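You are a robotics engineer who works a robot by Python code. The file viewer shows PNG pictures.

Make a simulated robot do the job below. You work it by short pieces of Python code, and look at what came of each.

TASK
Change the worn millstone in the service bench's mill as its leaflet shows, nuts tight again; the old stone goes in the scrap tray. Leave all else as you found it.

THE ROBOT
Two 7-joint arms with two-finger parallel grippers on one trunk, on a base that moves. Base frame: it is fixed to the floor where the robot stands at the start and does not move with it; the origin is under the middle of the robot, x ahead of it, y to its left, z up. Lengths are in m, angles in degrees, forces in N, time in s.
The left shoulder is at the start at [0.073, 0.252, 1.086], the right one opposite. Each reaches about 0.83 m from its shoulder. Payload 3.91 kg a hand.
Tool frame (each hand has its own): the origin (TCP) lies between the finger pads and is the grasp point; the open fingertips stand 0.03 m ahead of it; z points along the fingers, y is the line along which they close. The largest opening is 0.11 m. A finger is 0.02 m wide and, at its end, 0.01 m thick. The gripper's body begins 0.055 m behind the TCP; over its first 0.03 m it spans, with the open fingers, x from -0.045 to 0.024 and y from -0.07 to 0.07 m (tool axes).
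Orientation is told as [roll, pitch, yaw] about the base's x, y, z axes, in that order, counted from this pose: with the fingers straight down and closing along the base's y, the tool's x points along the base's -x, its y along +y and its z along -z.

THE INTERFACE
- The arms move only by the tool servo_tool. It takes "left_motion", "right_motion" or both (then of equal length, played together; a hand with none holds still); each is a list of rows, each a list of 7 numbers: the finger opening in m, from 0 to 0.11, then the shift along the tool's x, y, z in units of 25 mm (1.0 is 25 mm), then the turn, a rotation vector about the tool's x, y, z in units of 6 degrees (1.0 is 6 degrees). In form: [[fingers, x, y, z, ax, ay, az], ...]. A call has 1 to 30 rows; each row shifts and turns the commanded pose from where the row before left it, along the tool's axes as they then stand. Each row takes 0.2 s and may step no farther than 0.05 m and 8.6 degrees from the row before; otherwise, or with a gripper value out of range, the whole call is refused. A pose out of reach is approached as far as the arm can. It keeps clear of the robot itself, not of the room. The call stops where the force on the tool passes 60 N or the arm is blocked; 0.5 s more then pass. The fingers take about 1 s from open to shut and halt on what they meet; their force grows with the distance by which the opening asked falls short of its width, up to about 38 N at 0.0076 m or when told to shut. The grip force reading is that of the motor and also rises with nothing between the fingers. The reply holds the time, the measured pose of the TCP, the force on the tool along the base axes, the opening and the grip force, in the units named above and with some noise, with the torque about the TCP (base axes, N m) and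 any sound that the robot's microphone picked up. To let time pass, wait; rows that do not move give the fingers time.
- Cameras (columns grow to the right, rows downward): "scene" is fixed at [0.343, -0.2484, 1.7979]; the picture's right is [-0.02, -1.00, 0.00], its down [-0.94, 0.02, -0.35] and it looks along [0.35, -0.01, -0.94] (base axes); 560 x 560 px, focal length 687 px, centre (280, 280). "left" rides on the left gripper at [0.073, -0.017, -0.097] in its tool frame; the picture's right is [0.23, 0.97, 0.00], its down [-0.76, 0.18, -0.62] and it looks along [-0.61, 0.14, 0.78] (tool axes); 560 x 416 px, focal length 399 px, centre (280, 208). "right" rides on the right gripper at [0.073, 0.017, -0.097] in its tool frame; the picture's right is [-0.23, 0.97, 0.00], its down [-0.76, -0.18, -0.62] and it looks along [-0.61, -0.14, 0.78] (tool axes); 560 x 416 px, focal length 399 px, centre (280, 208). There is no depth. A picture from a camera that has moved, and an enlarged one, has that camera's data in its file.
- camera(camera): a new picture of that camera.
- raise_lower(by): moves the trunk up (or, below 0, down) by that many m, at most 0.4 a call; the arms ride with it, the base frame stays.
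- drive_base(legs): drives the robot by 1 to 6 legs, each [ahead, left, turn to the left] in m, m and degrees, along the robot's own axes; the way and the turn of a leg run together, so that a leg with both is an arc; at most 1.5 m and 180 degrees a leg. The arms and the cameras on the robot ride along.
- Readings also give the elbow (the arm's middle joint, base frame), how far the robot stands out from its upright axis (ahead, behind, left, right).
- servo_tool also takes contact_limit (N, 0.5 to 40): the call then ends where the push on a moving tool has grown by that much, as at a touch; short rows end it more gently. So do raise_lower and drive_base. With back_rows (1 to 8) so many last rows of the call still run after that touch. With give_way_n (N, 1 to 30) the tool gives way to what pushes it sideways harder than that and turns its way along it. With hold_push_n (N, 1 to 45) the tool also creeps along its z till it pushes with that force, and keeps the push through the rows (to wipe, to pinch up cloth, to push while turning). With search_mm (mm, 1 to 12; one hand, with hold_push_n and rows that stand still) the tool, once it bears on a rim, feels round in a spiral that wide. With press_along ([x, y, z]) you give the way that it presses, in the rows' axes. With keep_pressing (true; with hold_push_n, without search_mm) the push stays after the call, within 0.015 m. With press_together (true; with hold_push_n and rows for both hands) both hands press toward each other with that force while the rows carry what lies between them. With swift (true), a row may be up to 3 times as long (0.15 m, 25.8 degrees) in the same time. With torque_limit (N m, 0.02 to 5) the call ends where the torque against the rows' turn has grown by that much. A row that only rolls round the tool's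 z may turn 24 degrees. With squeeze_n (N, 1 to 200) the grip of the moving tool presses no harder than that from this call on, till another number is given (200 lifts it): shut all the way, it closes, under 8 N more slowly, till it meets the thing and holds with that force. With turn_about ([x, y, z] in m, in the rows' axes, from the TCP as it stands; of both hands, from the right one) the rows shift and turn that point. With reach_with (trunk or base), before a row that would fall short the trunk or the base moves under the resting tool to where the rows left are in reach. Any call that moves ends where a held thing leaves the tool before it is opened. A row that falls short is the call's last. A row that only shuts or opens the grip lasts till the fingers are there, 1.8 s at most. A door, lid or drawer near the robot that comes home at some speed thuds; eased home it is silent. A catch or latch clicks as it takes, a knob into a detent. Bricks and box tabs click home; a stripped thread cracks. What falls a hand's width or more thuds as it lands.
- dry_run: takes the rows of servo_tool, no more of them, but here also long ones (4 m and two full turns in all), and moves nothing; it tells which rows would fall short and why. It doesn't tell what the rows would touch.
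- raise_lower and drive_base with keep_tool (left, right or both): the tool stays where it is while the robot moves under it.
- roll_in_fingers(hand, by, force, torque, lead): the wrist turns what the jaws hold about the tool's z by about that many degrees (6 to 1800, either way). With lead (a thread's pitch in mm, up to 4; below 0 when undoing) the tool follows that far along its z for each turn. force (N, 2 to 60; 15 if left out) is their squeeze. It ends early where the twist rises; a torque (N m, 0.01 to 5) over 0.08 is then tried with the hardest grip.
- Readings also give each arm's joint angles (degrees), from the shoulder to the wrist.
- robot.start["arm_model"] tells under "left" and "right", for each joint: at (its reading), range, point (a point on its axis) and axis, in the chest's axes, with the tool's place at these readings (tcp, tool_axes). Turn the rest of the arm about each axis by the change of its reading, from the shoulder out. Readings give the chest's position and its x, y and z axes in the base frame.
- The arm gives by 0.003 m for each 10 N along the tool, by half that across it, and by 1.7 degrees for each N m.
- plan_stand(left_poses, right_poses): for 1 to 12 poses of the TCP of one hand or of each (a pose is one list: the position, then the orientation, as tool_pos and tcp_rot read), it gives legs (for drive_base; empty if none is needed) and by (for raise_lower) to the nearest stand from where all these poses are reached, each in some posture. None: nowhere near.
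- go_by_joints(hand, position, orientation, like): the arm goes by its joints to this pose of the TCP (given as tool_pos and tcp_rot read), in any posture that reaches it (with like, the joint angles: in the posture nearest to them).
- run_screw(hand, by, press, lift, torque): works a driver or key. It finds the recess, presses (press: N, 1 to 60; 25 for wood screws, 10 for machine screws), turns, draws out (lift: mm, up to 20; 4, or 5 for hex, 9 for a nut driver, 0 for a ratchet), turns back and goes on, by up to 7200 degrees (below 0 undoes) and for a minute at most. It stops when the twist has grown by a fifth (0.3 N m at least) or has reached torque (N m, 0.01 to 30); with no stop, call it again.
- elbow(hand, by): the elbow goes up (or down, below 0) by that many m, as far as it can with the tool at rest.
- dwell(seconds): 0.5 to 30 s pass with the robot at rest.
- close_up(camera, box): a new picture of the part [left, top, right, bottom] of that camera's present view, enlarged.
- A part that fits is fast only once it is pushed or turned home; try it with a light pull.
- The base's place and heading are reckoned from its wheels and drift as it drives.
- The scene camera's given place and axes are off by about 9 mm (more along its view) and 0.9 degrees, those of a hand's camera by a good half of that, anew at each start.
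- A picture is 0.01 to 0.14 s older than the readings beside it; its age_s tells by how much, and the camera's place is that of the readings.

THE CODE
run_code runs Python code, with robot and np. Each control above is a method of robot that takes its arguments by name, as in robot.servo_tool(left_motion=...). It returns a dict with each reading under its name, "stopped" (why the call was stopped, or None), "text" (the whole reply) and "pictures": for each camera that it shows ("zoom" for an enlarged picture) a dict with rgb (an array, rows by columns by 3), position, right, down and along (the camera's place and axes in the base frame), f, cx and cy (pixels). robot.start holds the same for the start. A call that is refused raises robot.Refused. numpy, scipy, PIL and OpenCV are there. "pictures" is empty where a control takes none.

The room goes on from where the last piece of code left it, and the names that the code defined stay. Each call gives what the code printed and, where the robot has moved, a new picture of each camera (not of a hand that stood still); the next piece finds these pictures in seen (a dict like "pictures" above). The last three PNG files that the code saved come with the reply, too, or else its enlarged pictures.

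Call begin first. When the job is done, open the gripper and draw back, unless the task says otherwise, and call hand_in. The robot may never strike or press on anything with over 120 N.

Request:
begin()

```text
The code runs in /workdir/runs/start0.
t: 0.0
left_tool_pos: [0.4664, 0.0935, 1.1305]
left_tcp_rot: [0.0, 0.0, -0.1]
left_force: [0.6, 0.1, 0.2]
left_ft_torque: [0.03, 0.01, 0.01]
left_width: 0.1099
left_gripper_force: 0.1
left_joint angles: [142.1, 24.1, -77.1, 92.8, -68.2, 109.6, -105.2]
left_elbow: [0.3667, 0.3604, 1.2078]
right_tool_pos: [0.3723, -0.2185, 1.0724]
right_tcp_rot: [0.0, 0.0, 0.1]
right_force: [0.2, 0.0, -0.6]
right_ft_torque: [0.04, 0.01, -0.02]
right_width: 0.1101
right_gripper_force: 0.1
right_joint angles: [125.5, 48.8, -59.6, 125.1, -66.3, 115.2, -97.5]
right_elbow: [0.3118, -0.4865, 1.1197]
trunk travel left (down, up): [-0.35, 0.164]
robot x, y, heading: [0.0014, -0.0031, -0.1]
stands out: [0.512, 0.306, 0.432, 0.56]
chest position: [0.0563, 0.0005, 1.0973]
chest axes: [[0.8595, 0.0, -0.5112], [0.0, 1.0, 0.0], [0.5112, 0.0, 0.8595]]
at 0 s; pictures: scene, right, left
```

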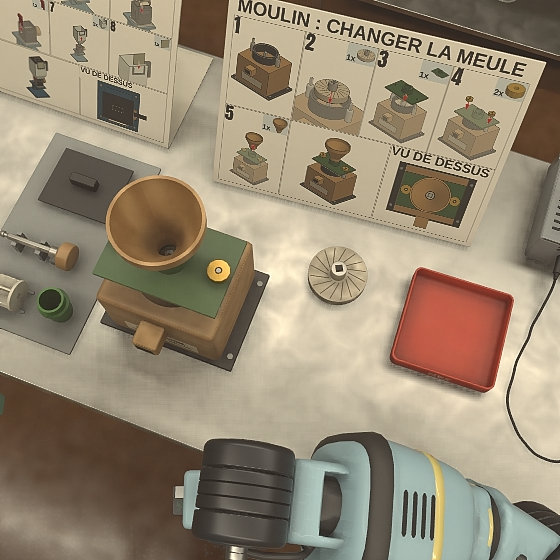

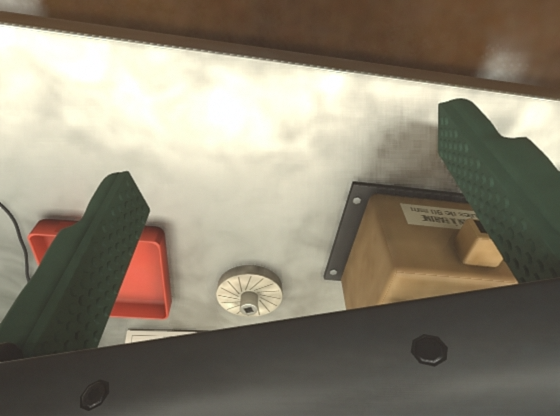

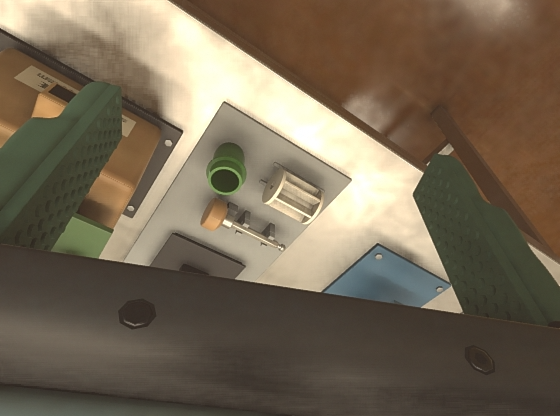

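```python
from PIL import Image
def save(p,name):
    Image.fromarray(np.asarray(p['rgb']).astype(np.uint8)).save(name)
r=robot.close_up(camera='scene',box=[215,0,395,180]); save(r['pictures']['zoom'],'a.png')
r=robot.close_up(camera='scene',box=[360,20,540,200]); save(r['pictures']['zoom'],'b.png')
r=robot.close_up(camera='scene',box=[210,90,510,260]); save(r['pictures']['zoom'],'c.png')
print(r['text'])
print(robot.start.keys())
print(robot.start['arm_model'])
```

```text
1.87 times; it has an f, cx and cy of its own
dict_keys(['stopped', 'text', 't', 'left_tool_pos', 'left_tcp_rot', 'left_force', 'left_ft_torque', 'left_width', 'left_gripper_force', 'left_joint angles', 'left_elbow', 'right_tool_pos', 'right_tcp_rot', 'right_force', 'right_ft_torque', 'right_width', 'right_gripper_force', 'right_joint angles', 'right_elbow', 'trunk travel left (down, up)', 'robot x, y, heading', 'stands out', 'chest position', 'chest axes', 'pictures', 'arm_model'])
{'left': {'at': [142.13, 24.14, -77.11, 92.79, -68.2, 109.64, -105.24], 'range': [[-66.0, 170.0], [-23.0, 147.0], [-147.0, 147.0], [2.0, 144.0], [-164.0, 164.0], [-115.0, 115.0], [-172.0, 172.0]], 'point': [[0.02, 0.182, 0.0], [0.02, 0.252, 0.0], [0.0759, 0.2928, 0.0719], [0.2085, 0.3614, 0.2533], [0.2294, 0.2831, 0.3164], [0.238, 0.0933, 0.4033], [0.2661, 0.0933, 0.3561]], 'axis': [[0.0, -1.0, 0.0], [-0.7894, 0.0, 0.6139], [-0.5602, -0.409, -0.7204], [0.8255, -0.2036, -0.5264], [-0.0412, 0.9084, -0.416], [0.8292, 0.2634, 0.4931], [-0.5112, 0.0005, 0.8594]], 'slides': [False, False, False, False, False, False, False], 'tcp': [0.3352, 0.0932, 0.24], 'tool_axes': [[-0.8594, -0.0006, -0.5112], [-0.0003, 1.0, -0.0007], [0.5112, -0.0005, -0.8594]]}, 'right': {'at': [125.46, 48.79, -59.61, 125.05, -66.26, 115.16, -97.51], 'range':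 [[-66.0, 170.0], [-23.0, 147.0], [-147.0, 147.0], [2.0, 144.0], [-164.0, 164.0], [-115.0, 115.0], [-172.0, 172.0]], 'point': [[0.02, -0.182, 0.0], [0.02, -0.252, 0.0], [0.0736, -0.3271, 0.0382], [0.2056, -0.4853, 0.1508], [0.2115, -0.4058, 0.2157], [0.1873, -0.2184, 0.3047], [0.2154, -0.2184, 0.2574]], 'axis': [[0.0, -1.0, 0.0], [0.5801, 0.0, -0.8146], [0.5366, -0.7523, 0.3822], [-0.8104, -0.3333, 0.4818], [-0.1158, 0.8973, 0.426], [-0.852, 0.1308, -0.507], [0.5114, 0.0001, -0.8593]], 'slides': [False, False, False, False, False, False, False], 'tcp': [0.2845, -0.2183, 0.1414], 'tool_axes': [[-0.8593, 0.0, -0.5114], [0.0, 1.0, 0.0001], [0.5114, 0.0001, -0.8593]]}}
at 0 s; pictures: a.png, b.png, c.png
```

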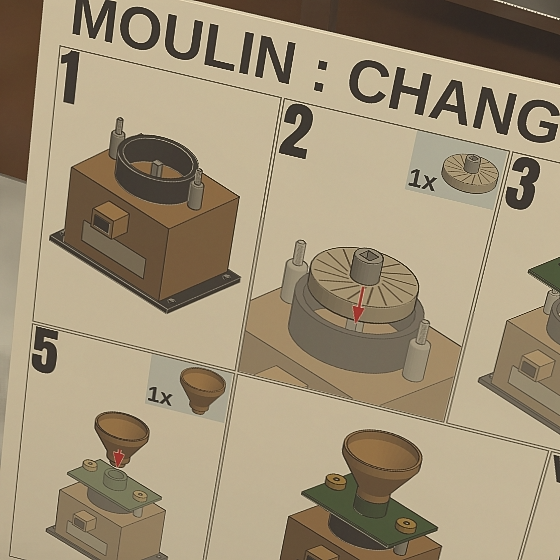

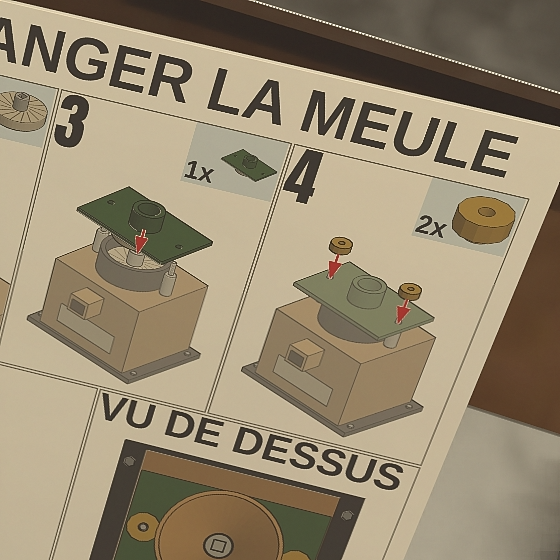

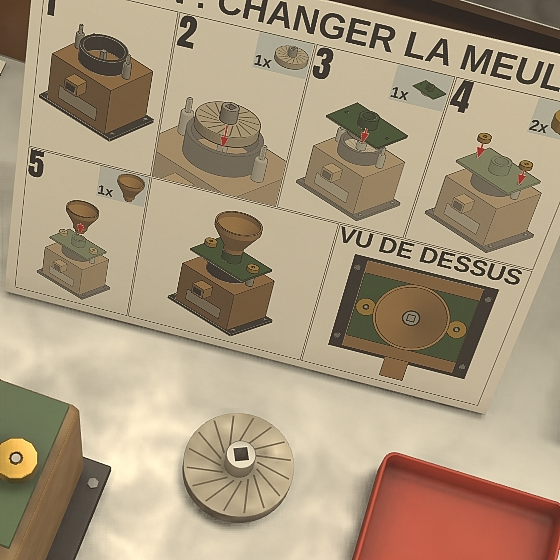

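```python
r=robot.close_up(camera='scene',box=[80,165,290,375]); save(r['pictures']['zoom'],'a.png')
r=robot.close_up(camera='scene',box=[290,230,390,330]); save(r['pictures']['zoom'],'b.png')
r=robot.close_up(camera='scene',box=[285,35,385,135]); save(r['pictures']['zoom'],'c.png')
for k,v in robot.start['pictures'].items():
    print(k,{a:b for a,b in v.items() if a!='rgb'})
```

```text
scene {'position': array([ 0.343 , -0.2484,  1.7979]), 'right': array([-0.0197, -0.9998,  0.    ]), 'down': array([-0.9359,  0.0184, -0.3518]), 'along': array([ 0.3517, -0.0069, -0.9361]), 'f': 686.7, 'cx': 280.0, 'cy': 280.0, 'age_s': 0.038}
right {'position': array([ 0.2998, -0.2013,  1.1708]), 'right': array([ 2.270e-01,  9.738e-01, -2.000e-04]), 'down': array([ 0.7611, -0.1773,  0.6239]), 'along': array([ 0.6076, -0.1418, -0.7815]), 'f': 399.0, 'cx': 280.0, 'cy': 208.0, 'age_s': 0.029}
left {'position': array([0.3956, 0.0756, 1.2276]), 'right': array([-0.2284,  0.9736, -0.0021]), 'down': array([0.7615, 0.1799, 0.6226]), 'along': array([ 0.6065,  0.1406, -0.7826]), 'f': 399.0, 'cx': 280.0, 'cy': 208.0, 'age_s': 0.051}
at 0 s; pictures: a.png, b.png, c.png
```

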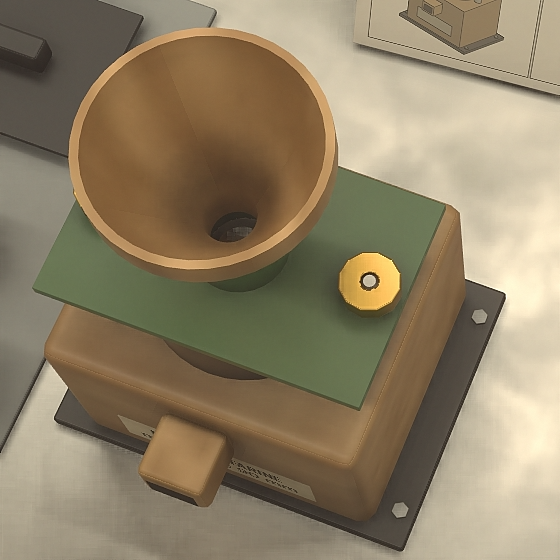

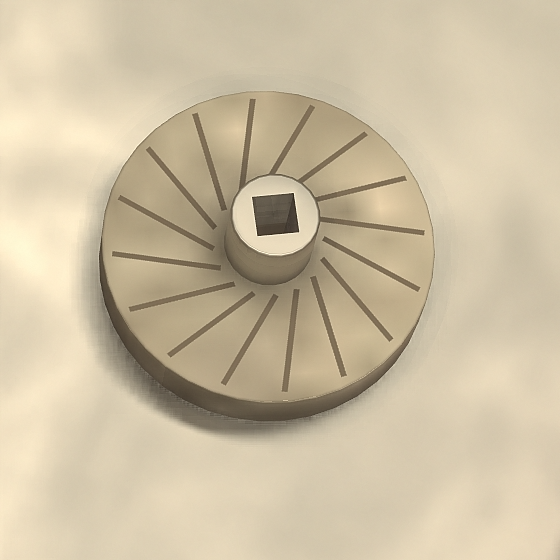

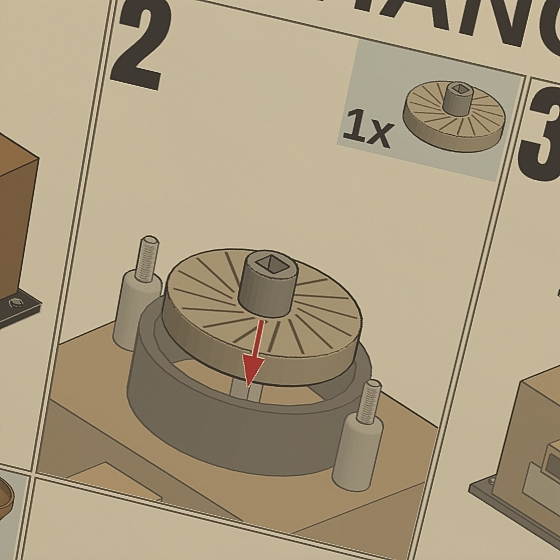

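```python
r=robot.close_up(camera='scene',box=[375,135,485,245]); save(r['pictures']['zoom'],'a.png')
r=robot.close_up(camera='scene',box=[360,50,460,150]); save(r['pictures']['zoom'],'b.png')
r=robot.close_up(camera='scene',box=[215,100,375,220]); save(r['pictures']['zoom'],'c.png')
```

```text
at 0 s; pictures: a.png, b.png, c.png
```

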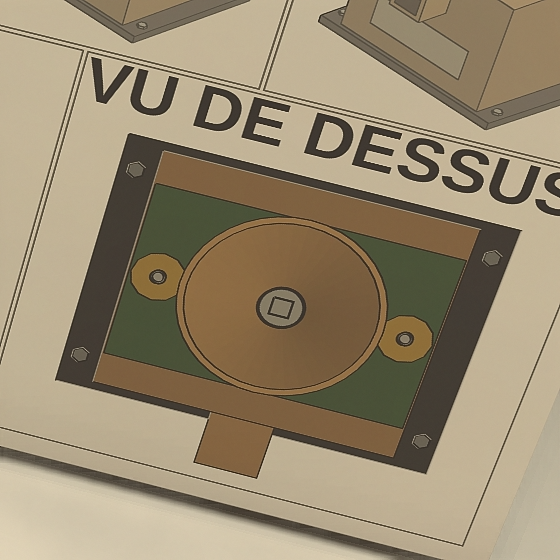

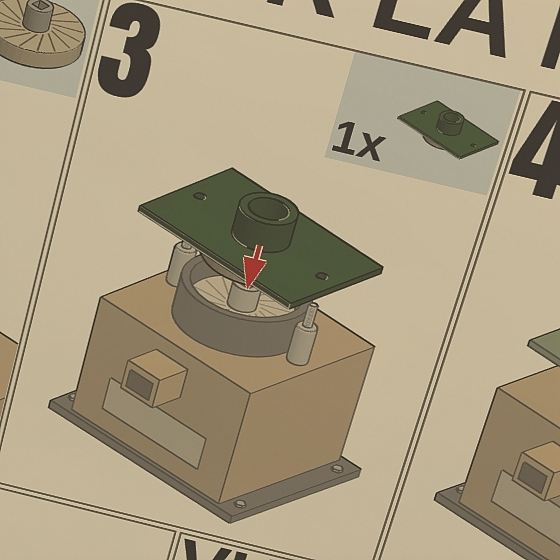

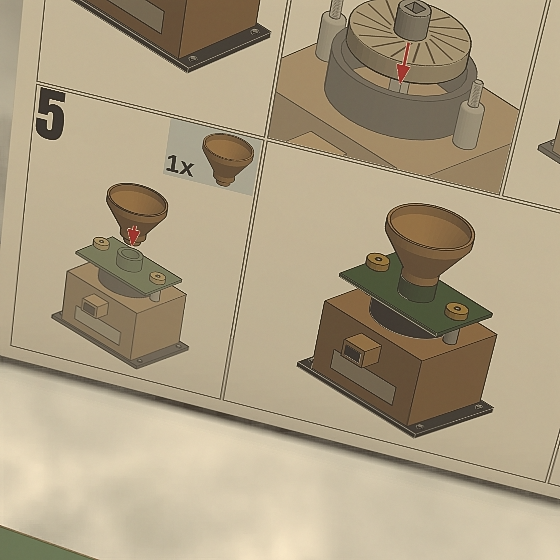

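```python
from scipy.spatial.transform import Rotation as Rot
import cv2, time
R0=np.diag([-1.,1,-1])
def Rof(rpy): return Rot.from_euler('xyz',rpy,degrees=True).as_matrix()@R0
def rpyof(R): return Rot.from_matrix(R@R0.T).as_euler('xyz',degrees=True)
def ray(p,u,v):
    d=np.array(p['along'])+np.array(p['right'])*(u-p['cx'])/p['f']+np.array(p['down'])*(v-p['cy'])/p['f']
    return np.array(p['position']),d/np.linalg.norm(d)
def onz(p,u,v,z):
    o,d=ray(p,u,v); return o+d*(z-o[2])/d[2]
def proj(p,X):
    d=np.array(X)-np.array(p['position']); w=d@np.array(p['along'])
    return np.array([p['cx']+p['f']*(d@np.array(p['right']))/w,p['cy']+p['f']*(d@np.array(p['down']))/w])
def tri(obs):
    A=np.zeros((3,3));b=np.zeros(3);rs=[]
    for p,u,v in obs:
        o,d=ray(p,u,v);M=np.eye(3)-np.outer(d,d);A+=M;b+=M@o;rs.append((o,M))
    X=np.linalg.solve(A,b)
    return X,[round(float(np.linalg.norm(M@(X-o))),4) for o,M in rs]
np.set_printoptions(precision=4,suppress=True,linewidth=150)
S=robot.start['pictures']
print('hub',tri([(S['scene'],339.3,268.2),(S['right'],249,310)]))
print('bolt near right',tri([(S['scene'],230,356),(S['right'],357,201)]))
print('bolt far right',tri([(S['scene'],260,283.5),(S['right'],333,272)]))
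print('plate corner',tri([(S['scene'],231.5,371.5),(S['right'],353,182)]))
print('grey mat corner',tri([(S['scene'],70,354),(S['left'],224,102)]))
print('green cup',tri([(S['scene'],51,300),(S['left'],226,180)]))
```

```text
hub (array([ 0.7223, -0.3441,  0.8355]), [0.0012, 0.0012])
bolt near right (array([ 0.5985, -0.1786,  0.7998]), [0.0003, 0.0003])
bolt far right (array([ 0.7127, -0.2241,  0.8004]), [0.0006, 0.0006])
plate corner (array([ 0.5771, -0.1799,  0.7904]), [0.0007, 0.0007])
grey mat corner (array([0.6021, 0.0583, 0.7929]), [0.0065, 0.0065])
green cup (array([0.6728, 0.0773, 0.8428]), [0.0055, 0.0055])
at 0 s; pictures: none, as the robot has not moved
```

```python
sc=S['scene']
for n,(u,v) in dict(edge1=(0,373),edge2=(200,452),tray1=(418,267),tray2=(514,295),tray3=(494,392),tray4=(390,361),leaf1=(213,181),leaf2=(469,246),mat1=(70,354),mat2=(160,171),mat3=(57,133),pl1=(101,322),pl2=(231.5,371.5),pl3=(269.5,275)).items():
    print(n,onz(sc,u,v,0.79))
print('edge r',onz(S['right'],0,24,0.79),onz(S['right'],560,98,0.79))
print('edge l',onz(S['left'],172,0,0.79),onz(S['left'],420,168,0.79))
for z in (0.9,0.93,0.96,1.0,1.03):
    print(z,'nut',onz(sc,218.6,270.5,z),'hop',onz(sc,156.5,222,z),'throat',onz(sc,167.5,251,z))
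poses=[[0.69,-0.11,1.12,0,0,-22],[0.69,-0.11,0.9,0,0,-22],[0.72,-0.344,0.82,0,0,-22],[0.64,-0.52,0.82,0,0,-22],[0.71,-0.05,0.93,0,0,-22]]
try:
    r=robot.plan_stand(right_poses=poses);print(r['text'])
    r=robot.plan_stand(right_poses=poses,left_poses=poses[:2]);print(r['text'])
except Exception as e: print(e)
```

```text
edge1 [0.5817 0.1648 0.79  ]
edge2 [ 0.4607 -0.136   0.79  ]
tray1 [ 0.7393 -0.4741  0.79  ]
tray2 [ 0.6896 -0.6192  0.79  ]
tray3 [ 0.5387 -0.5685  0.79  ]
tray4 [ 0.5885 -0.4184  0.79  ]
leaf1 [ 0.8992 -0.1482  0.79  ]
leaf2 [ 0.7737 -0.5589  0.79  ]
mat1 [0.6088 0.0629 0.79  ]
mat2 [ 0.9197 -0.0596  0.79  ]
mat3 [0.9969 0.1191 0.79  ]
pl1 [0.6583 0.0198 0.79  ]
pl2 [ 0.5772 -0.1806  0.79  ]
pl3 [ 0.7304 -0.2395  0.79  ]
edge r [ 0.3345 -0.4661  0.79  ] [0.5222 0.0345 0.79  ]
edge l [ 0.5029 -0.0101  0.79  ] [0.6284 0.3158 0.79  ]
0.9 nut [ 0.6963 -0.1691  0.9   ] hop [ 0.7732 -0.0786  0.9   ] throat [ 0.7275 -0.0962  0.9   ]
0.93 nut [ 0.6845 -0.1718  0.93  ] hop [ 0.7589 -0.0843  0.93  ] throat [ 0.7146 -0.1013  0.93  ]
0.96 nut [ 0.6727 -0.1744  0.96  ] hop [ 0.7445 -0.09    0.96  ] throat [ 0.7018 -0.1064  0.96  ]
1.0 nut [ 0.6569 -0.1779  1.    ] hop [ 0.7253 -0.0976  1.    ] throat [ 0.6846 -0.1132  1.    ]
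1.03 nut [ 0.6451 -0.1806  1.03  ] hop [ 0.7109 -0.1032  1.03  ] throat [ 0.6718 -0.1183  1.03  ]
legs: [[0.225, 0.0, 0.0]]
by: 0.0
legs: [[0.3, -0.075, 0.0]]
by: 0.0
at 0 s; pictures: scene
```

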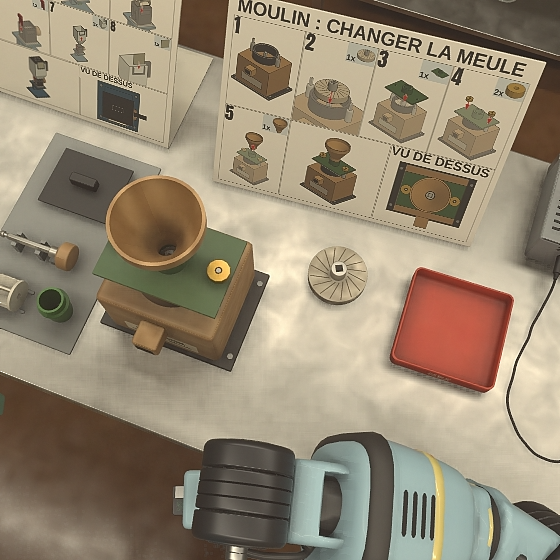

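```python
ST=dict(robot.start)
def upd(r):
    for k,v in r.items():
        if k not in('pictures','text','stopped'): ST[k]=v
    return r
def pose(h): return np.array(ST[h+'_tool_pos'],float),Rof(ST[h+'_tcp_rot'])
GR={'left':0.11,'right':0.11}
def mkrows(p0,Ra,p1,Rb,g,step=0.03,astep=7.0,n=None):
    rv=Rot.from_matrix(Ra.T@Rb).as_rotvec()
    if n is None: n=max(1,int(np.ceil(max(np.linalg.norm(p1-p0)/step,np.degrees(np.linalg.norm(rv))/astep)-1e-6)))
    rows=[];R=Ra.copy();dR=Rot.from_rotvec(rv/n).as_matrix()
    for i in range(n):
        d=R.T@((p1-p0)/n)
        rows.append([float(g)]+[float(x) for x in d/0.025]+[float(x) for x in np.degrees(rv/n)/6])
        R=R@dR
    return rows
def brief(r,h):
    print(h,'t',r.get('t'),'pos',r[h+'_tool_pos'],'rot',r[h+'_tcp_rot'],'F',r[h+'_force'],'T',r[h+'_ft_torque'],'w',r[h+'_width'],'gf',r[h+'_gripper_force'],'stopped:',r['stopped'])
    for l in r['text'].split('\n'):
        k=l.split(':')[0]
        if k not in r and l.strip(): print('   |',l)
def move(h,p=None,rpy=None,g=None,step=0.03,astep=7.0,d=None,quiet=False,hold=0,**kw):
    p0,Ra=pose(h)
    p1=p0 if p is None else np.array(p,float)
    if d is not None: p1=p1+np.array(d,float)
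    Rb=Ra if rpy is None else (Rof(rpy) if np.ndim(rpy)==1 else rpy)
    if g is not None: GR[h]=g
    rows=mkrows(p0,Ra,p1,Rb,GR[h],step,astep)+[[GR[h],0,0,0,0,0,0]]*hold
    for i in range(0,len(rows),30):
        r=upd(robot.servo_tool(**{h+'_motion':rows[i:i+30]},**kw))
        if r['stopped']: break
    if not quiet or r['stopped']: brief(r,h)
    return r
def dry(h,p,rpy):
    p0,Ra=pose(h)
    rows=mkrows(p0,Ra,np.array(p,float),Rof(rpy),GR[h],0.05,12)
    r=robot.dry_run(**{h+'_motion':rows[:30]}); print(r['text']); return r
def cam(c): return robot.camera(camera=c)['pictures'][c]
def zoom(c,box,name=None):
    p=robot.close_up(camera=c,box=[int(round(b)) for b in box])['pictures']['zoom']
    if name: save(p,name)
    return p
dry('right',[0.40,-0.25,1.15],[0,0,120])
dry('right',[0.40,-0.25,1.15],[0,0,-120])
dry('left',[0.45,0.2,1.15],[0,0,120])
dry('left',[0.45,0.2,1.15],[0,0,-120])
```

```text
right hand would fall short: row 6, 7, 8, 9, 10 (row 6: joint 6, 7 at its end (1 is at the shoulder); short by 0.004 m and 4.0 degrees; another posture of the arm reaches the last pose; with reach_with the robot looks for a place from which the rows are in reach)
every row is in reach
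every row is in reach
left hand would fall short: row 6, 7, 8, 9, 10 (row 6: joint 6, 7 at its end (1 is at the shoulder); short by 0.006 m and 6.0 degrees; another posture of the arm reaches the last pose; with reach_with the robot looks for a place from which the rows are in reach)
at 0 s; pictures: scene
```

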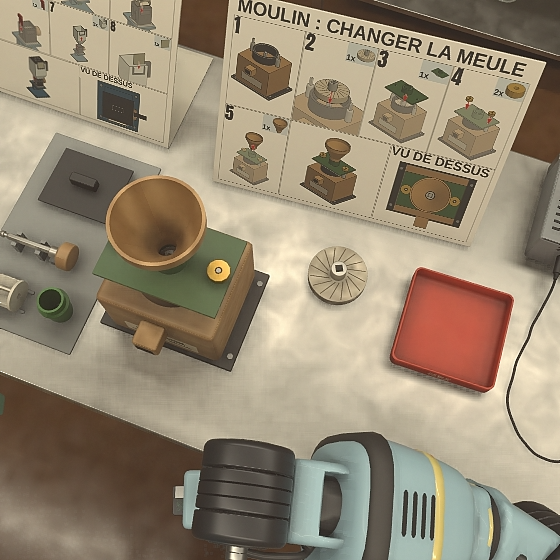

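```python
r=move('right',[0.40,-0.25,1.15],[0,0,-165])
print(r['right_joint angles'],r['stands out'])
```

```text
right t 5.3 pos [0.4005, -0.2488, 1.1493] rot [0.1, 0.0, -165.2] F [-0.5, -0.6, -0.3] T [0.0, -0.01, 0.04] w 0.1101 gf 0.1 stopped: None
[161.1, 51.9, -93.4, 110.7, -55.8, 107.0, 48.5] [0.512, 0.306, 0.432, 0.563]
at 5 s; pictures: scene, right
```

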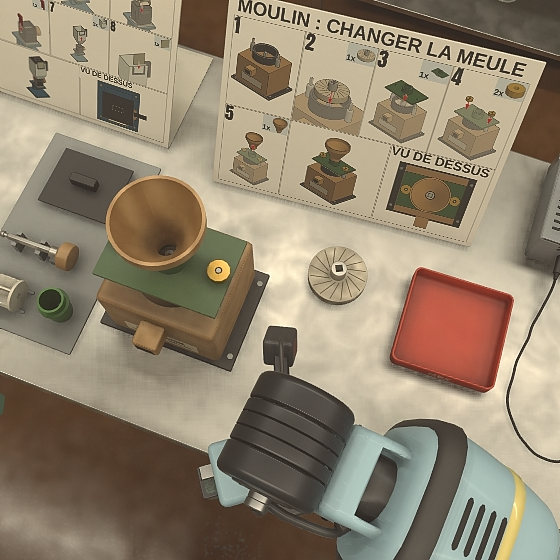

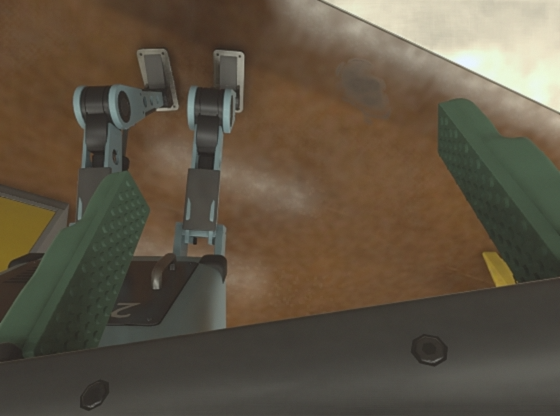

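```python
p=seen['right']
print(p['position'],p['along'])
print('toe',onz(p,152,50,0),onz(p,229,52,0),'heel',onz(p,165,110,0),onz(p,232,112,0))
for z in(0.3,0.4,0.5): print('knee',z,onz(p,92,88,z),onz(p,208,88,z))
for z in(0.7,0.8,0.9): print('hip',z,onz(p,200,226,z),onz(p,215,258,z))
print(onz(p,320,0,0.79),onz(p,560,114,0.79))
zoom('right',[0,20,300,340],'a.png')
```

```text
[ 0.4756 -0.2458  1.2463] [-0.623  -0.0196 -0.782 ]
toe [0.0849 0.1289 0.    ] [ 0.0856 -0.1043  0.    ] heel [-0.1096  0.1188 -0.    ] [-0.1105 -0.1044  0.    ]
knee 0.3 [0.0841 0.2006 0.3   ] [ 0.092  -0.0827  0.3   ]
knee 0.4 [0.1254 0.1534 0.4   ] [ 0.1326 -0.0999  0.4   ]
knee 0.5 [0.1668 0.1063 0.5   ] [ 0.1731 -0.1171  0.5   ]
hip 0.7 [-0.0053 -0.1155  0.7   ] [-0.0873 -0.1368  0.7   ]
hip 0.8 [ 0.0827 -0.1394  0.8   ] [ 0.0157 -0.1567  0.8   ]
hip 0.9 [ 0.1707 -0.1632  0.9   ] [ 0.1188 -0.1767  0.9   ]
[ 0.3879 -0.2906  0.79  ] [ 0.2697 -0.5981  0.79  ]
at 5 s; pictures: a.png
```

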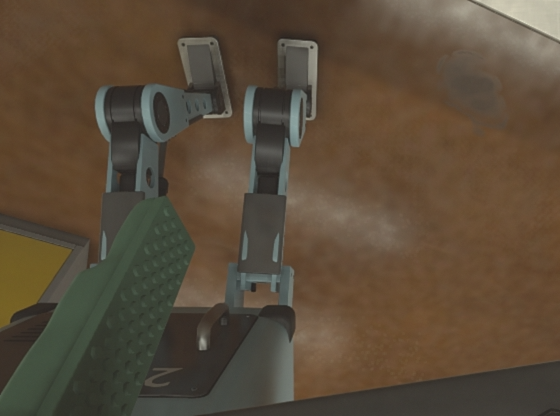

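```python
r=move('left',[0.42,0.22,1.17],[0,0,0])
r=move('right',[0.42,-0.22,1.13],[0,-25,25])
print(r['right_joint angles'],r['stands out'])
```

```text
left t 6.8 pos [0.4193, 0.221, 1.1703] rot [-0.1, -0.1, -0.1] F [-0.4, 0.4, 0.0] T [0.0, 0.01, 0.0] w 0.1099 gf 0.0 stopped: None
right t 11.2 pos [0.417, -0.2305, 1.1334] rot [-8.4, -21.0, 69.5] F [0.3, -0.5, -0.9] T [0.01, -0.02, -0.01] w 0.1101 gf 0.0 stopped: None
[169.4, 60.9, -103.8, 120.4, -60.3, 81.3, 172.6] [0.488, 0.306, 0.537, 0.599]
at 11 s; pictures: scene, right, left
```

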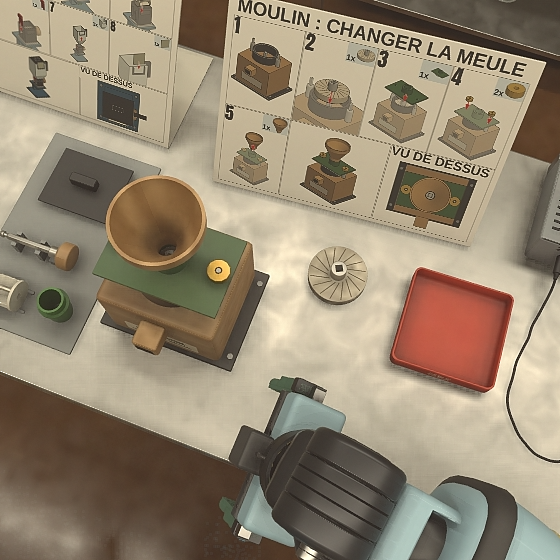

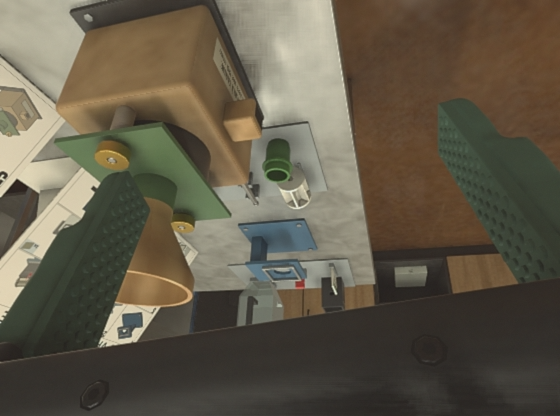

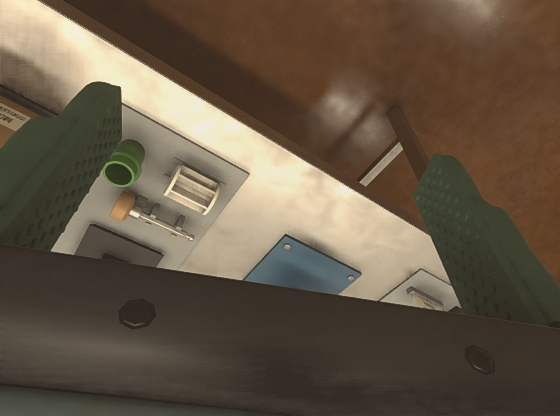

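```python
p=seen['right']
z1=zoom('right',[40,110,250,320],'a.png')
print('nut',tri([(sc,218.6,270.5),(p,112,159)]))
print('cover near right corner',tri([(sc,215,317),(p,162,124)]))
print('cover near left corner',tri([(sc,92.5,273.5),(p,231,215)]))
print('cover far right corner',tri([(sc,247,241),(p,55,139)]))
print('bolt',tri([(sc,260,283.5),(p,89,17)]))
move('right',[0.40,-0.25,1.15],[0,0,150],quiet=True)
move('right',None,[0,0,-100],quiet=True)
r=move('right',[0.40,-0.27,1.15],[0,0,0])
print(r['right_joint angles'],r['stands out'])
```

```text
nut (array([ 0.659 , -0.1745,  0.9906]), [0.0031, 0.0031])
cover near right corner (array([ 0.6031, -0.1689,  0.9716]), [0.0035, 0.0035])
cover near left corner (array([ 0.6651, -0.0105,  0.9706]), [0.0032, 0.0032])
cover far right corner (array([ 0.7084, -0.2089,  0.9697]), [0.0036, 0.0036])
bolt (array([ 0.7087, -0.2227,  0.8081]), [0.0024, 0.0024])
right t 21.3 pos [0.4005, -0.2698, 1.1527] rot [0.2, 0.0, 0.1] F [0.1, -0.3, 0.2] T [0.01, 0.0, 0.0] w 0.1101 gf 0.0 stopped: None
[149.2, 54.2, -77.8, 110.3, -59.5, 115.4, -115.0] [0.467, 0.306, 0.537, 0.577]
at 21 s; pictures: scene, right, a.png
```

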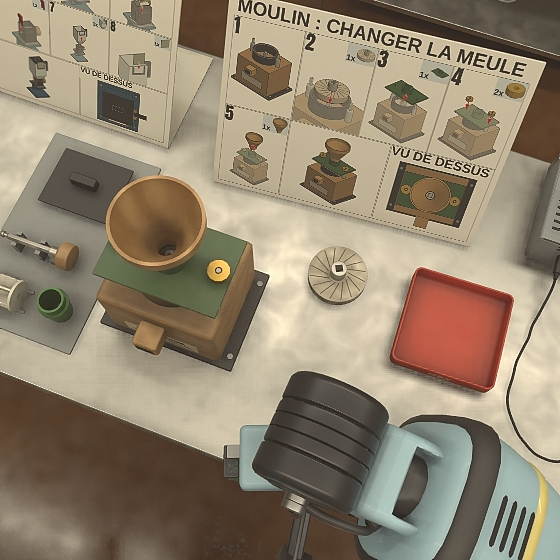

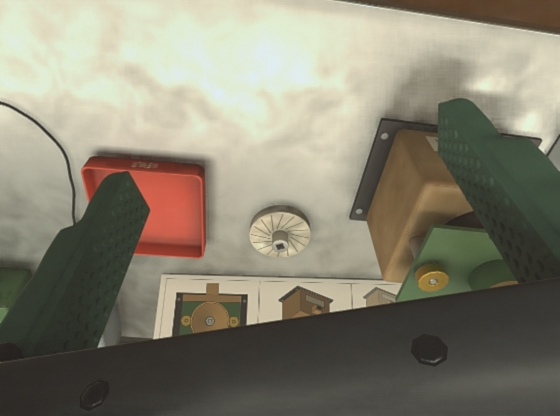

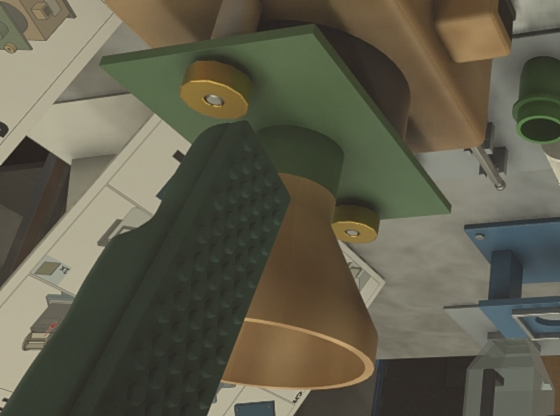

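```python
z=zoom('right',[70,130,220,270]); Image.fromarray(z['rgb'][::-1,::-1].copy()).save('a.png')
r=upd(robot.raise_lower(by=0.12)); print(r['text'])
```

```text
t: 23.4
left_tool_pos: [0.421, 0.2193, 1.2892]
left_tcp_rot: [0.0, 0.2, 0.1]
left_force: [-0.1, -0.4, -0.5]
left_ft_torque: [-0.02, 0.01, -0.01]
left_width: 0.1099
left_gripper_force: 0.1
left_joint angles: [133.1, 41.7, -77.6, 97.4, -64.8, 115.5, -116.2]
left_elbow: [0.2769, 0.4511, 1.3375]
right_tool_pos: [0.4009, -0.2691, 1.2705]
right_tcp_rot: [0.1, 0.1, 0.0]
right_force: [0.6, -0.1, -0.1]
right_ft_torque: [0.02, -0.01, -0.03]
right_width: 0.1101
right_gripper_force: 0.0
right_joint angles: [133.2, 51.4, -79.0, 104.5, -64.3, 115.0, -119.5]
right_elbow: [0.2437, -0.4918, 1.3196]
trunk travel left (down, up): [-0.47, 0.044]
robot x, y, heading: [0.0015, -0.0031, -0.1]
stands out: [0.472, 0.28, 0.525, 0.566]
chest position: [0.0195, -0.001, 1.2213]
chest axes: [[0.9542, 0.0, -0.2991], [0.0, 1.0, 0.0], [0.2991, 0.0, 0.9542]]
at 23 s; pictures: scene, right, left, a.png
```

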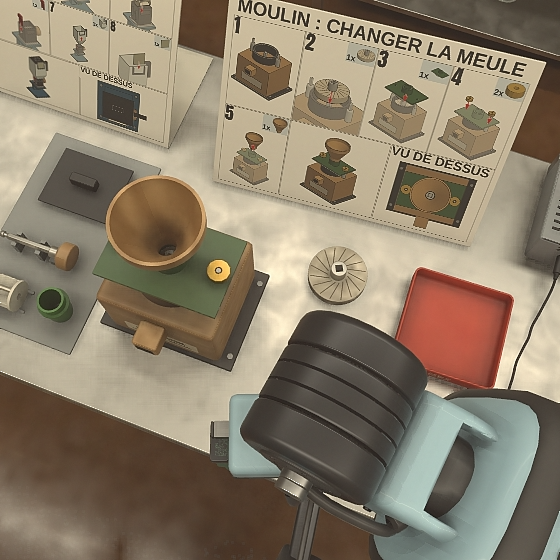

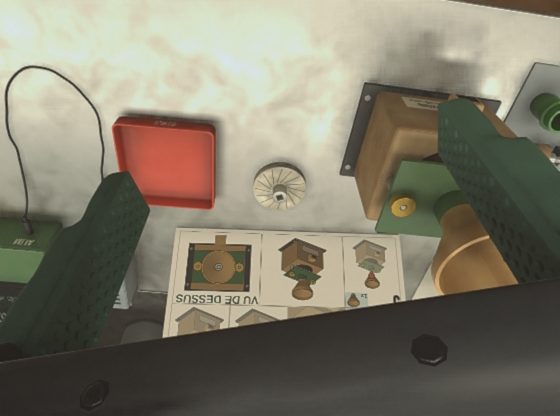

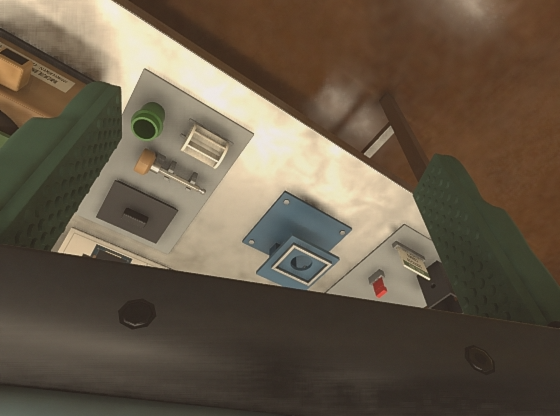

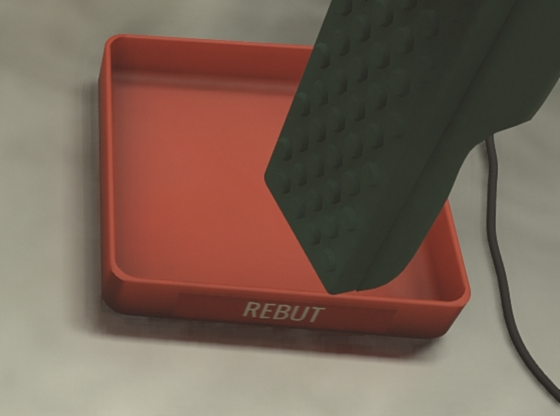

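```python
r=upd(robot.drive_base(legs=[[0,0,-21.8],[0.12,0.10,0]])); print(r['text'])
```

```text
t: 26.6
left_tool_pos: [0.6136, 0.0964, 1.2915]
left_tcp_rot: [0.0, 0.0, -21.7]
left_force: [0.1, -0.4, 0.0]
left_ft_torque: [0.0, -0.02, 0.0]
left_width: 0.1099
left_gripper_force: 0.1
left_joint angles: [133.2, 41.7, -77.5, 97.5, -64.7, 115.5, -116.2]
left_elbow: [0.5659, 0.3644, 1.3366]
right_tool_pos: [0.4143, -0.3492, 1.2715]
right_tcp_rot: [0.1, 0.0, -21.8]
right_force: [-0.3, 0.1, 0.3]
right_ft_torque: [0.03, 0.01, 0.02]
right_width: 0.1101
right_gripper_force: 0.1
right_joint angles: [133.3, 51.3, -78.9, 104.4, -64.4, 115.0, -119.5]
right_elbow: [0.1847, -0.4998, 1.3211]
trunk travel left (down, up): [-0.469, 0.045]
robot x, y, heading: [0.1456, 0.0483, -21.5]
stands out: [0.469, 0.28, 0.524, 0.566]
chest position: [0.1595, 0.0426, 1.2202]
chest axes: [[0.8863, -0.3547, -0.2979], [0.3717, 0.9284, 0.0004], [0.2764, -0.111, 0.9546]]
at 27 s; pictures: scene, right, left
```

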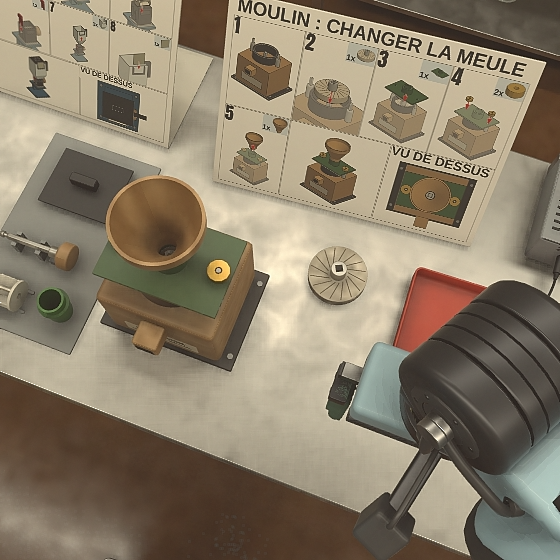

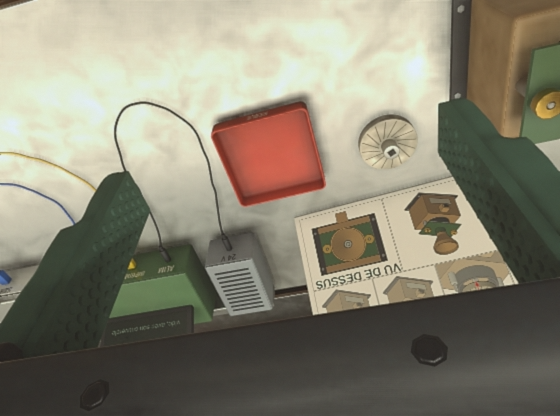

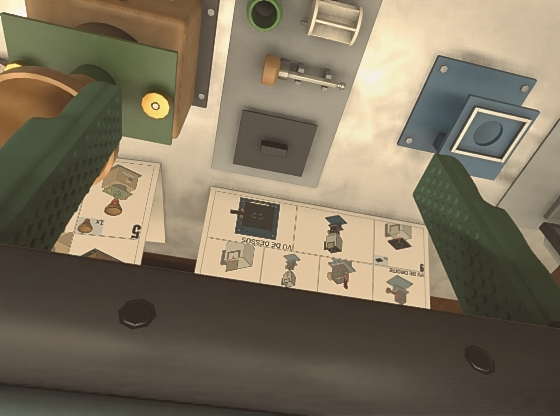

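```python
t0=ST['t']
r=upd(robot.drive_base(legs=[[0.10,0,0]])); print(r['t']-t0,r['stopped'],r['robot x, y, heading'],r['stands out'])
poses=[[0.687,-0.11,1.15,0,0,-22],[0.687,-0.11,0.97,0,0,-22],[0.72,-0.344,0.83,0,0,-22],[0.64,-0.52,0.83,0,0,-22],[0.713,-0.045,0.99,0,0,-22],[0.5,-0.3,0.82,0,0,-22]]
r=robot.plan_stand(right_poses=poses);print(r['text'])
r=robot.plan_stand(left_poses=poses[:2]);print(r['text'])
```

```text
1.5999999999999979 None [0.2367, 0.012, -21.8] [0.472, 0.28, 0.525, 0.566]
legs: [[0.075, 0.0, 0.0]]
by: 0.0
legs: []
by: 0.0
at 28 s; pictures: scene, right, left
```

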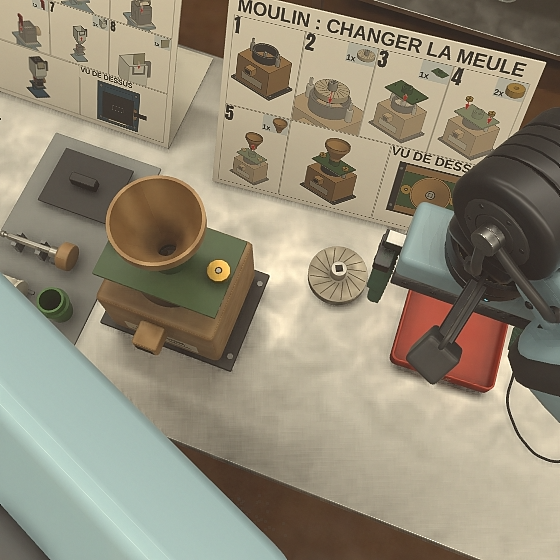

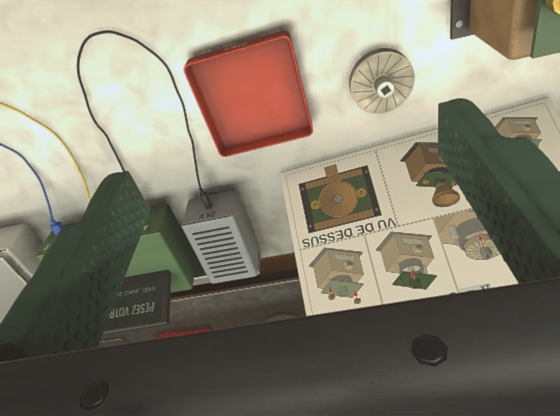

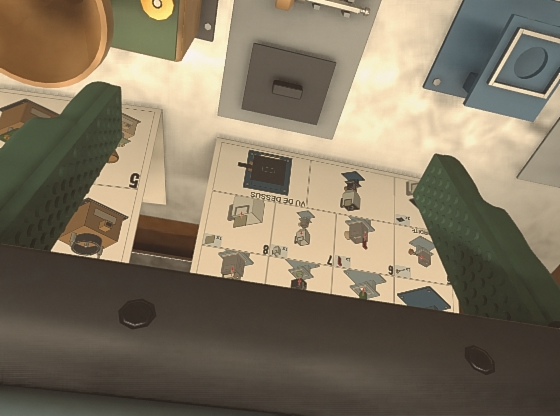

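```python
Y0=-21.8
U=np.array([np.cos(np.radians(Y0)),np.sin(np.radians(Y0)),0]);V=np.array([-U[1],U[0],0]);Z=np.array([0,0,1.])
def B(u,v,z): return U*u+V*v+Z*z
def toB(p): return np.array([np.dot(p,U),np.dot(p,V),p[2]])
for p in poses:
    print(toB(p[:3]),end=' '); dry('right',p[:3],p[3:])
print(toB(ST['chest position']),toB(pose('right')[0]),toB(pose('left')[0]))
```

```text
[0.6787 0.153  1.15  ] every row is in reach
[0.6787 0.153  0.97  ] every row is in reach
[ 0.7963 -0.052   0.83  ] every row is in reach
[ 0.7873 -0.2451  0.83  ] every row is in reach
[0.6787 0.223  0.99  ] every row is in reach
[ 0.5757 -0.0929  0.82  ] every row is in reach
[0.2345 0.0988 1.2196] [ 0.6166 -0.1697  1.2726] [0.6369 0.32   1.2903]
at 28 s; pictures: scene
```

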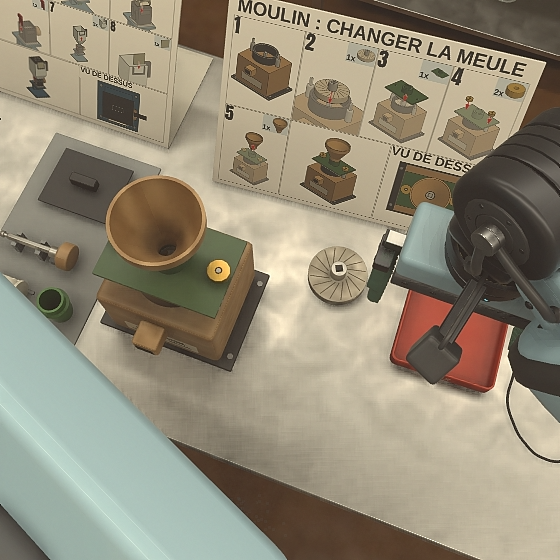

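```python
def RB(yaw=0,pitch=0,roll=0):
    # roll about bench u, pitch about bench v, after spinning the tool by yaw about its own vertical
    return Rot.from_euler('z',Y0,degrees=True).as_matrix()@Rot.from_euler('xy',[roll,pitch],degrees=True).as_matrix()@Rot.from_euler('z',yaw,degrees=True).as_matrix()@R0
CAL={'right':[],'left':[]}
views=[((0.56,-0.12,1.16),0,0,0),((0.60,-0.10,1.02),15,0,0),((0.62,-0.14,1.05),45,0,0),((0.68,-0.15,1.12),60,-10,0),((0.66,-0.10,0.98),0,0,0),((0.64,-0.06,1.10),-40,0,0),((0.70,0.0,1.20),-80,0,0),((0.62,0.05,1.20),-30,0,0),((0.52,0.0,1.16),0,-15,0),((0.52,-0.05,1.10),25,-15,0)]
for (p,y,pi,ro) in views:
    r=move('right',B(*p),RB(y,pi,ro),quiet=True,hold=2)
    print(toB(pose('right')[0]),r['right_tcp_rot'],r['right_joint angles'],r['stopped'])
    if r['stopped']: break
    CAL['right'].append(cam('right'))
def mosaic(ps,name,cols=3,s=0.6):
    ims=[cv2.resize(np.asarray(p['rgb']).astype(np.uint8),None,fx=s,fy=s,interpolation=cv2.INTER_AREA) for p in ps]
    while len(ims)%cols: ims.append(np.zeros_like(ims[0]))
    Image.fromarray(np.vstack([np.hstack(ims[i:i+cols]) for i in range(0,len(ims),cols)])).save(name)
mosaic(CAL['right'],'a.png')
```

```text
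[ 0.5607 -0.1205  1.1578] [0.0, 0.0, -21.7] [130.5, 54.5, -90.2, 127.7, -67.6, 96.4, -105.5] None
[ 0.5997 -0.1015  1.0225] [0.0, 0.1, -6.9] [117.3, 49.8, -100.0, 125.3, -86.7, 84.2, -120.0] None
[ 0.6189 -0.1385  1.0494] [-0.4, -0.2, 23.4] [118.6, 55.1, -96.6, 122.1, -84.3, 88.4, -158.5] None
[ 0.6605 -0.1458  1.098 ] [-5.4, -3.8, 33.4] [117.8, 53.7, -89.2, 115.7, -86.5, 92.4, -172.9] None
[ 0.6596 -0.1012  0.9774] [-0.4, -0.2, -22.0] [106.5, 45.4, -95.4, 111.7, -93.6, 84.7, -113.2] None
[ 0.6381 -0.0597  1.0997] [0.0, 0.2, -61.7] [118.1, 40.3, -88.1, 113.4, -79.3, 94.7, -66.3] None
[0.7033 0.0006 1.2025] [-0.1, -0.2, -101.8] [128.2, 23.7, -87.5, 86.5, -71.8, 101.7, -34.9] None
[0.6191 0.0477 1.1979] [-0.1, 0.0, -51.8] [124.9, 21.3, -80.3, 101.7, -70.5, 101.8, -66.0] None
[0.5192 0.0007 1.1614] [0.4, -14.9, -22.0] [126.6, 30.9, -76.7, 136.1, -76.9, 97.8, -73.3] None
[ 0.5228 -0.0451  1.1049] [-5.7, -13.8, 1.1] [117.8, 41.1, -80.0, 143.9, -86.7, 97.0, -99.4] None
at 45 s; pictures: scene, right, a.png
```

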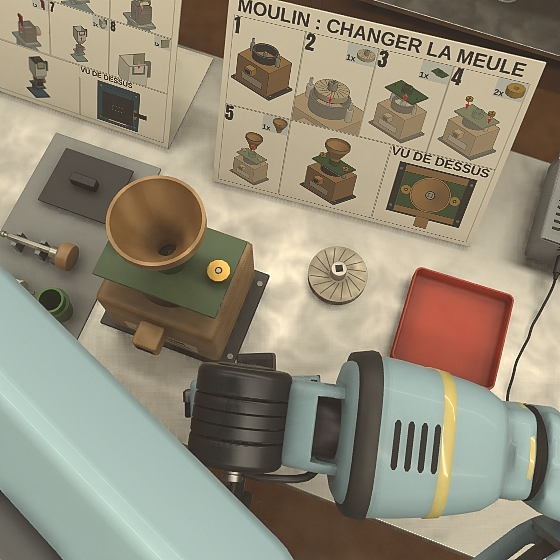

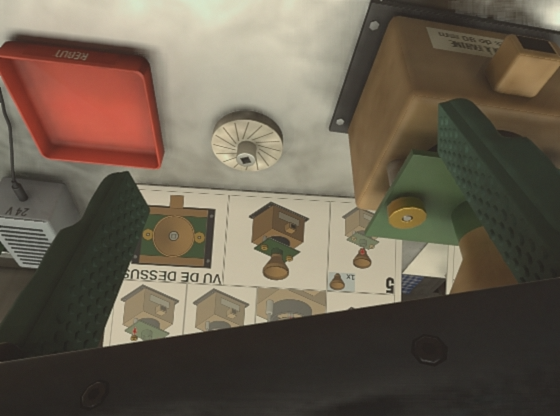

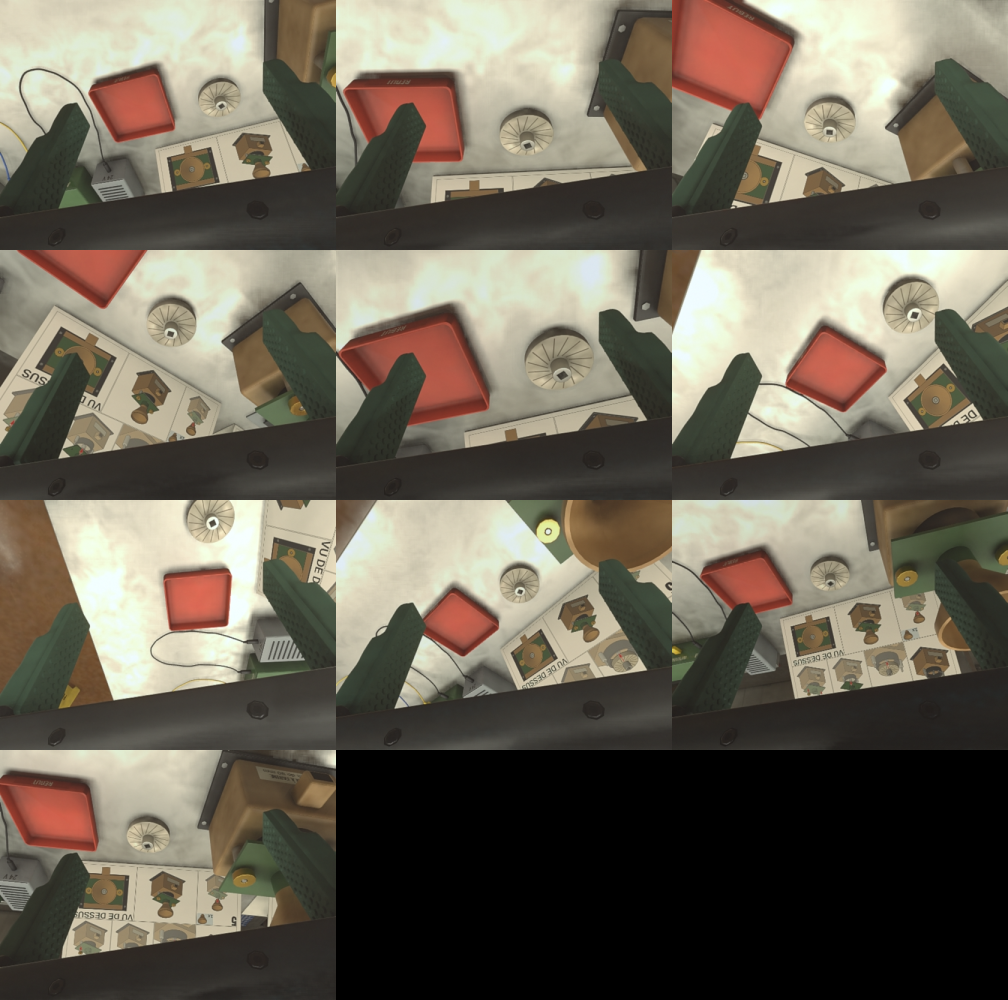

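```python
for i in range(5):
    r=upd(robot.dwell(seconds=0.5)); print(r['right_tool_pos'],r['right_tcp_rot'],r['right_force'],r['left_tool_pos'],r['chest position'],r['robot x, y, heading'])
for i in range(3):
    p=cam('right'); print(p['position'],p['along'],p['age_s'])
print(robot.camera(camera='right').keys())
from scipy.optimize import least_squares
from scipy.sparse import lil_matrix
def maskfor(h,shape):
    m=np.full(shape[:2],255,np.uint8)
    if h=='right':
        polys=[[(0,416),(0,325),(50,225),(105,162),(138,162),(158,208),(108,338),(520,275),(430,155),(430,92),(470,90),(535,128),(560,160),(560,416)]]
    else:
        polys=[[(0,416),(0,160),(25,110),(90,72),(128,75),(130,140),(62,245),(455,300),(405,195),(428,146),(460,150),(560,280),(560,416)]]
    cv2.fillPoly(m,[np.array(q,np.int32) for q in polys],0); return m
sift=cv2.SIFT_create(contrastThreshold=0.02)
def feats(p,h):
    g=cv2.cvtColor(np.asarray(p['rgb']).astype(np.uint8),cv2.COLOR_RGB2GRAY)
    m=maskfor(h,g.shape) if h!='scene' else np.full(g.shape,255,np.uint8)
    g2=cv2.resize(g,None,fx=2,fy=2,interpolation=cv2.INTER_CUBIC);m2=cv2.resize(m,None,fx=2,fy=2,interpolation=cv2.INTER_NEAREST)
    k,d=sift.detectAndCompute(g2,m2)
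    return np.array([[(q.pt[0]-0.25+0.5)/2,(q.pt[1]-0.25+0.5)/2] for q in k]),d
def pairs(P,Fs,tol=0.006):
    out=[]
    bf=cv2.BFMatcher()
    for i in range(len(P)):
        for j in range(i+1,len(P)):
            ms=bf.knnMatch(Fs[i][1],Fs[j][1],k=2)
            for a,b in ms:
                if a.distance<0.7*b.distance:
                    ui=Fs[i][0][a.queryIdx];uj=Fs[j][0][a.trainIdx]
                    X,e=tri([(P[i],*ui),(P[j],*uj)])
                    if max(e)<tol and 0.76<X[2]<1.15 and 0.4<X[0]<1.2: out.append((i,a.queryIdx,j,a.trainIdx))
    return out
FR=[feats(p,'right') for p in CAL['right']]
MR=pairs(CAL['right'],FR); print(len(MR),[len(f[0]) for f in FR])
```

```text
[0.4688, -0.236, 1.1051] [-5.6, -13.6, 1.1] [-0.7, -0.4, 0.1] [0.7087, 0.0607, 1.2911] [0.256, 0.0046, 1.2154] [0.2369, 0.0119, -21.8]
[0.4688, -0.236, 1.1052] [-5.6, -13.7, 1.1] [-0.4, 0.1, -0.4] [0.7086, 0.0606, 1.2911] [0.256, 0.0045, 1.2154] [0.2369, 0.0119, -21.8]
[0.4688, -0.236, 1.1051] [-5.6, -13.7, 1.1] [-1.2, -0.1, -0.1] [0.7086, 0.0606, 1.2911] [0.256, 0.0045, 1.2154] [0.2369, 0.0119, -21.8]
[0.4687, -0.236, 1.1051] [-5.6, -13.6, 1.1] [0.6, -0.5, -0.1] [0.7087, 0.0606, 1.2911] [0.256, 0.0045, 1.2154] [0.2369, 0.0119, -21.8]
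[0.4687, -0.236, 1.1051] [-5.6, -13.6, 1.1] [0.4, 0.6, 0.1] [0.7087, 0.0607, 1.2911] [0.256, 0.0045, 1.2154] [0.2369, 0.0119, -21.8]
[ 0.3752 -0.2111  1.1804] [ 0.7735 -0.2053 -0.5996] 0.043
[ 0.3752 -0.2111  1.1804] [ 0.7735 -0.2053 -0.5996] 0.043
[ 0.3752 -0.2111  1.1804] [ 0.7735 -0.2053 -0.5996] 0.043
dict_keys(['stopped', 'text', 'taken', 'pictures'])
2308 [1079, 391, 851, 1382, 586, 652, 813, 1465, 2002, 1469]
at 47 s; pictures: scene
```

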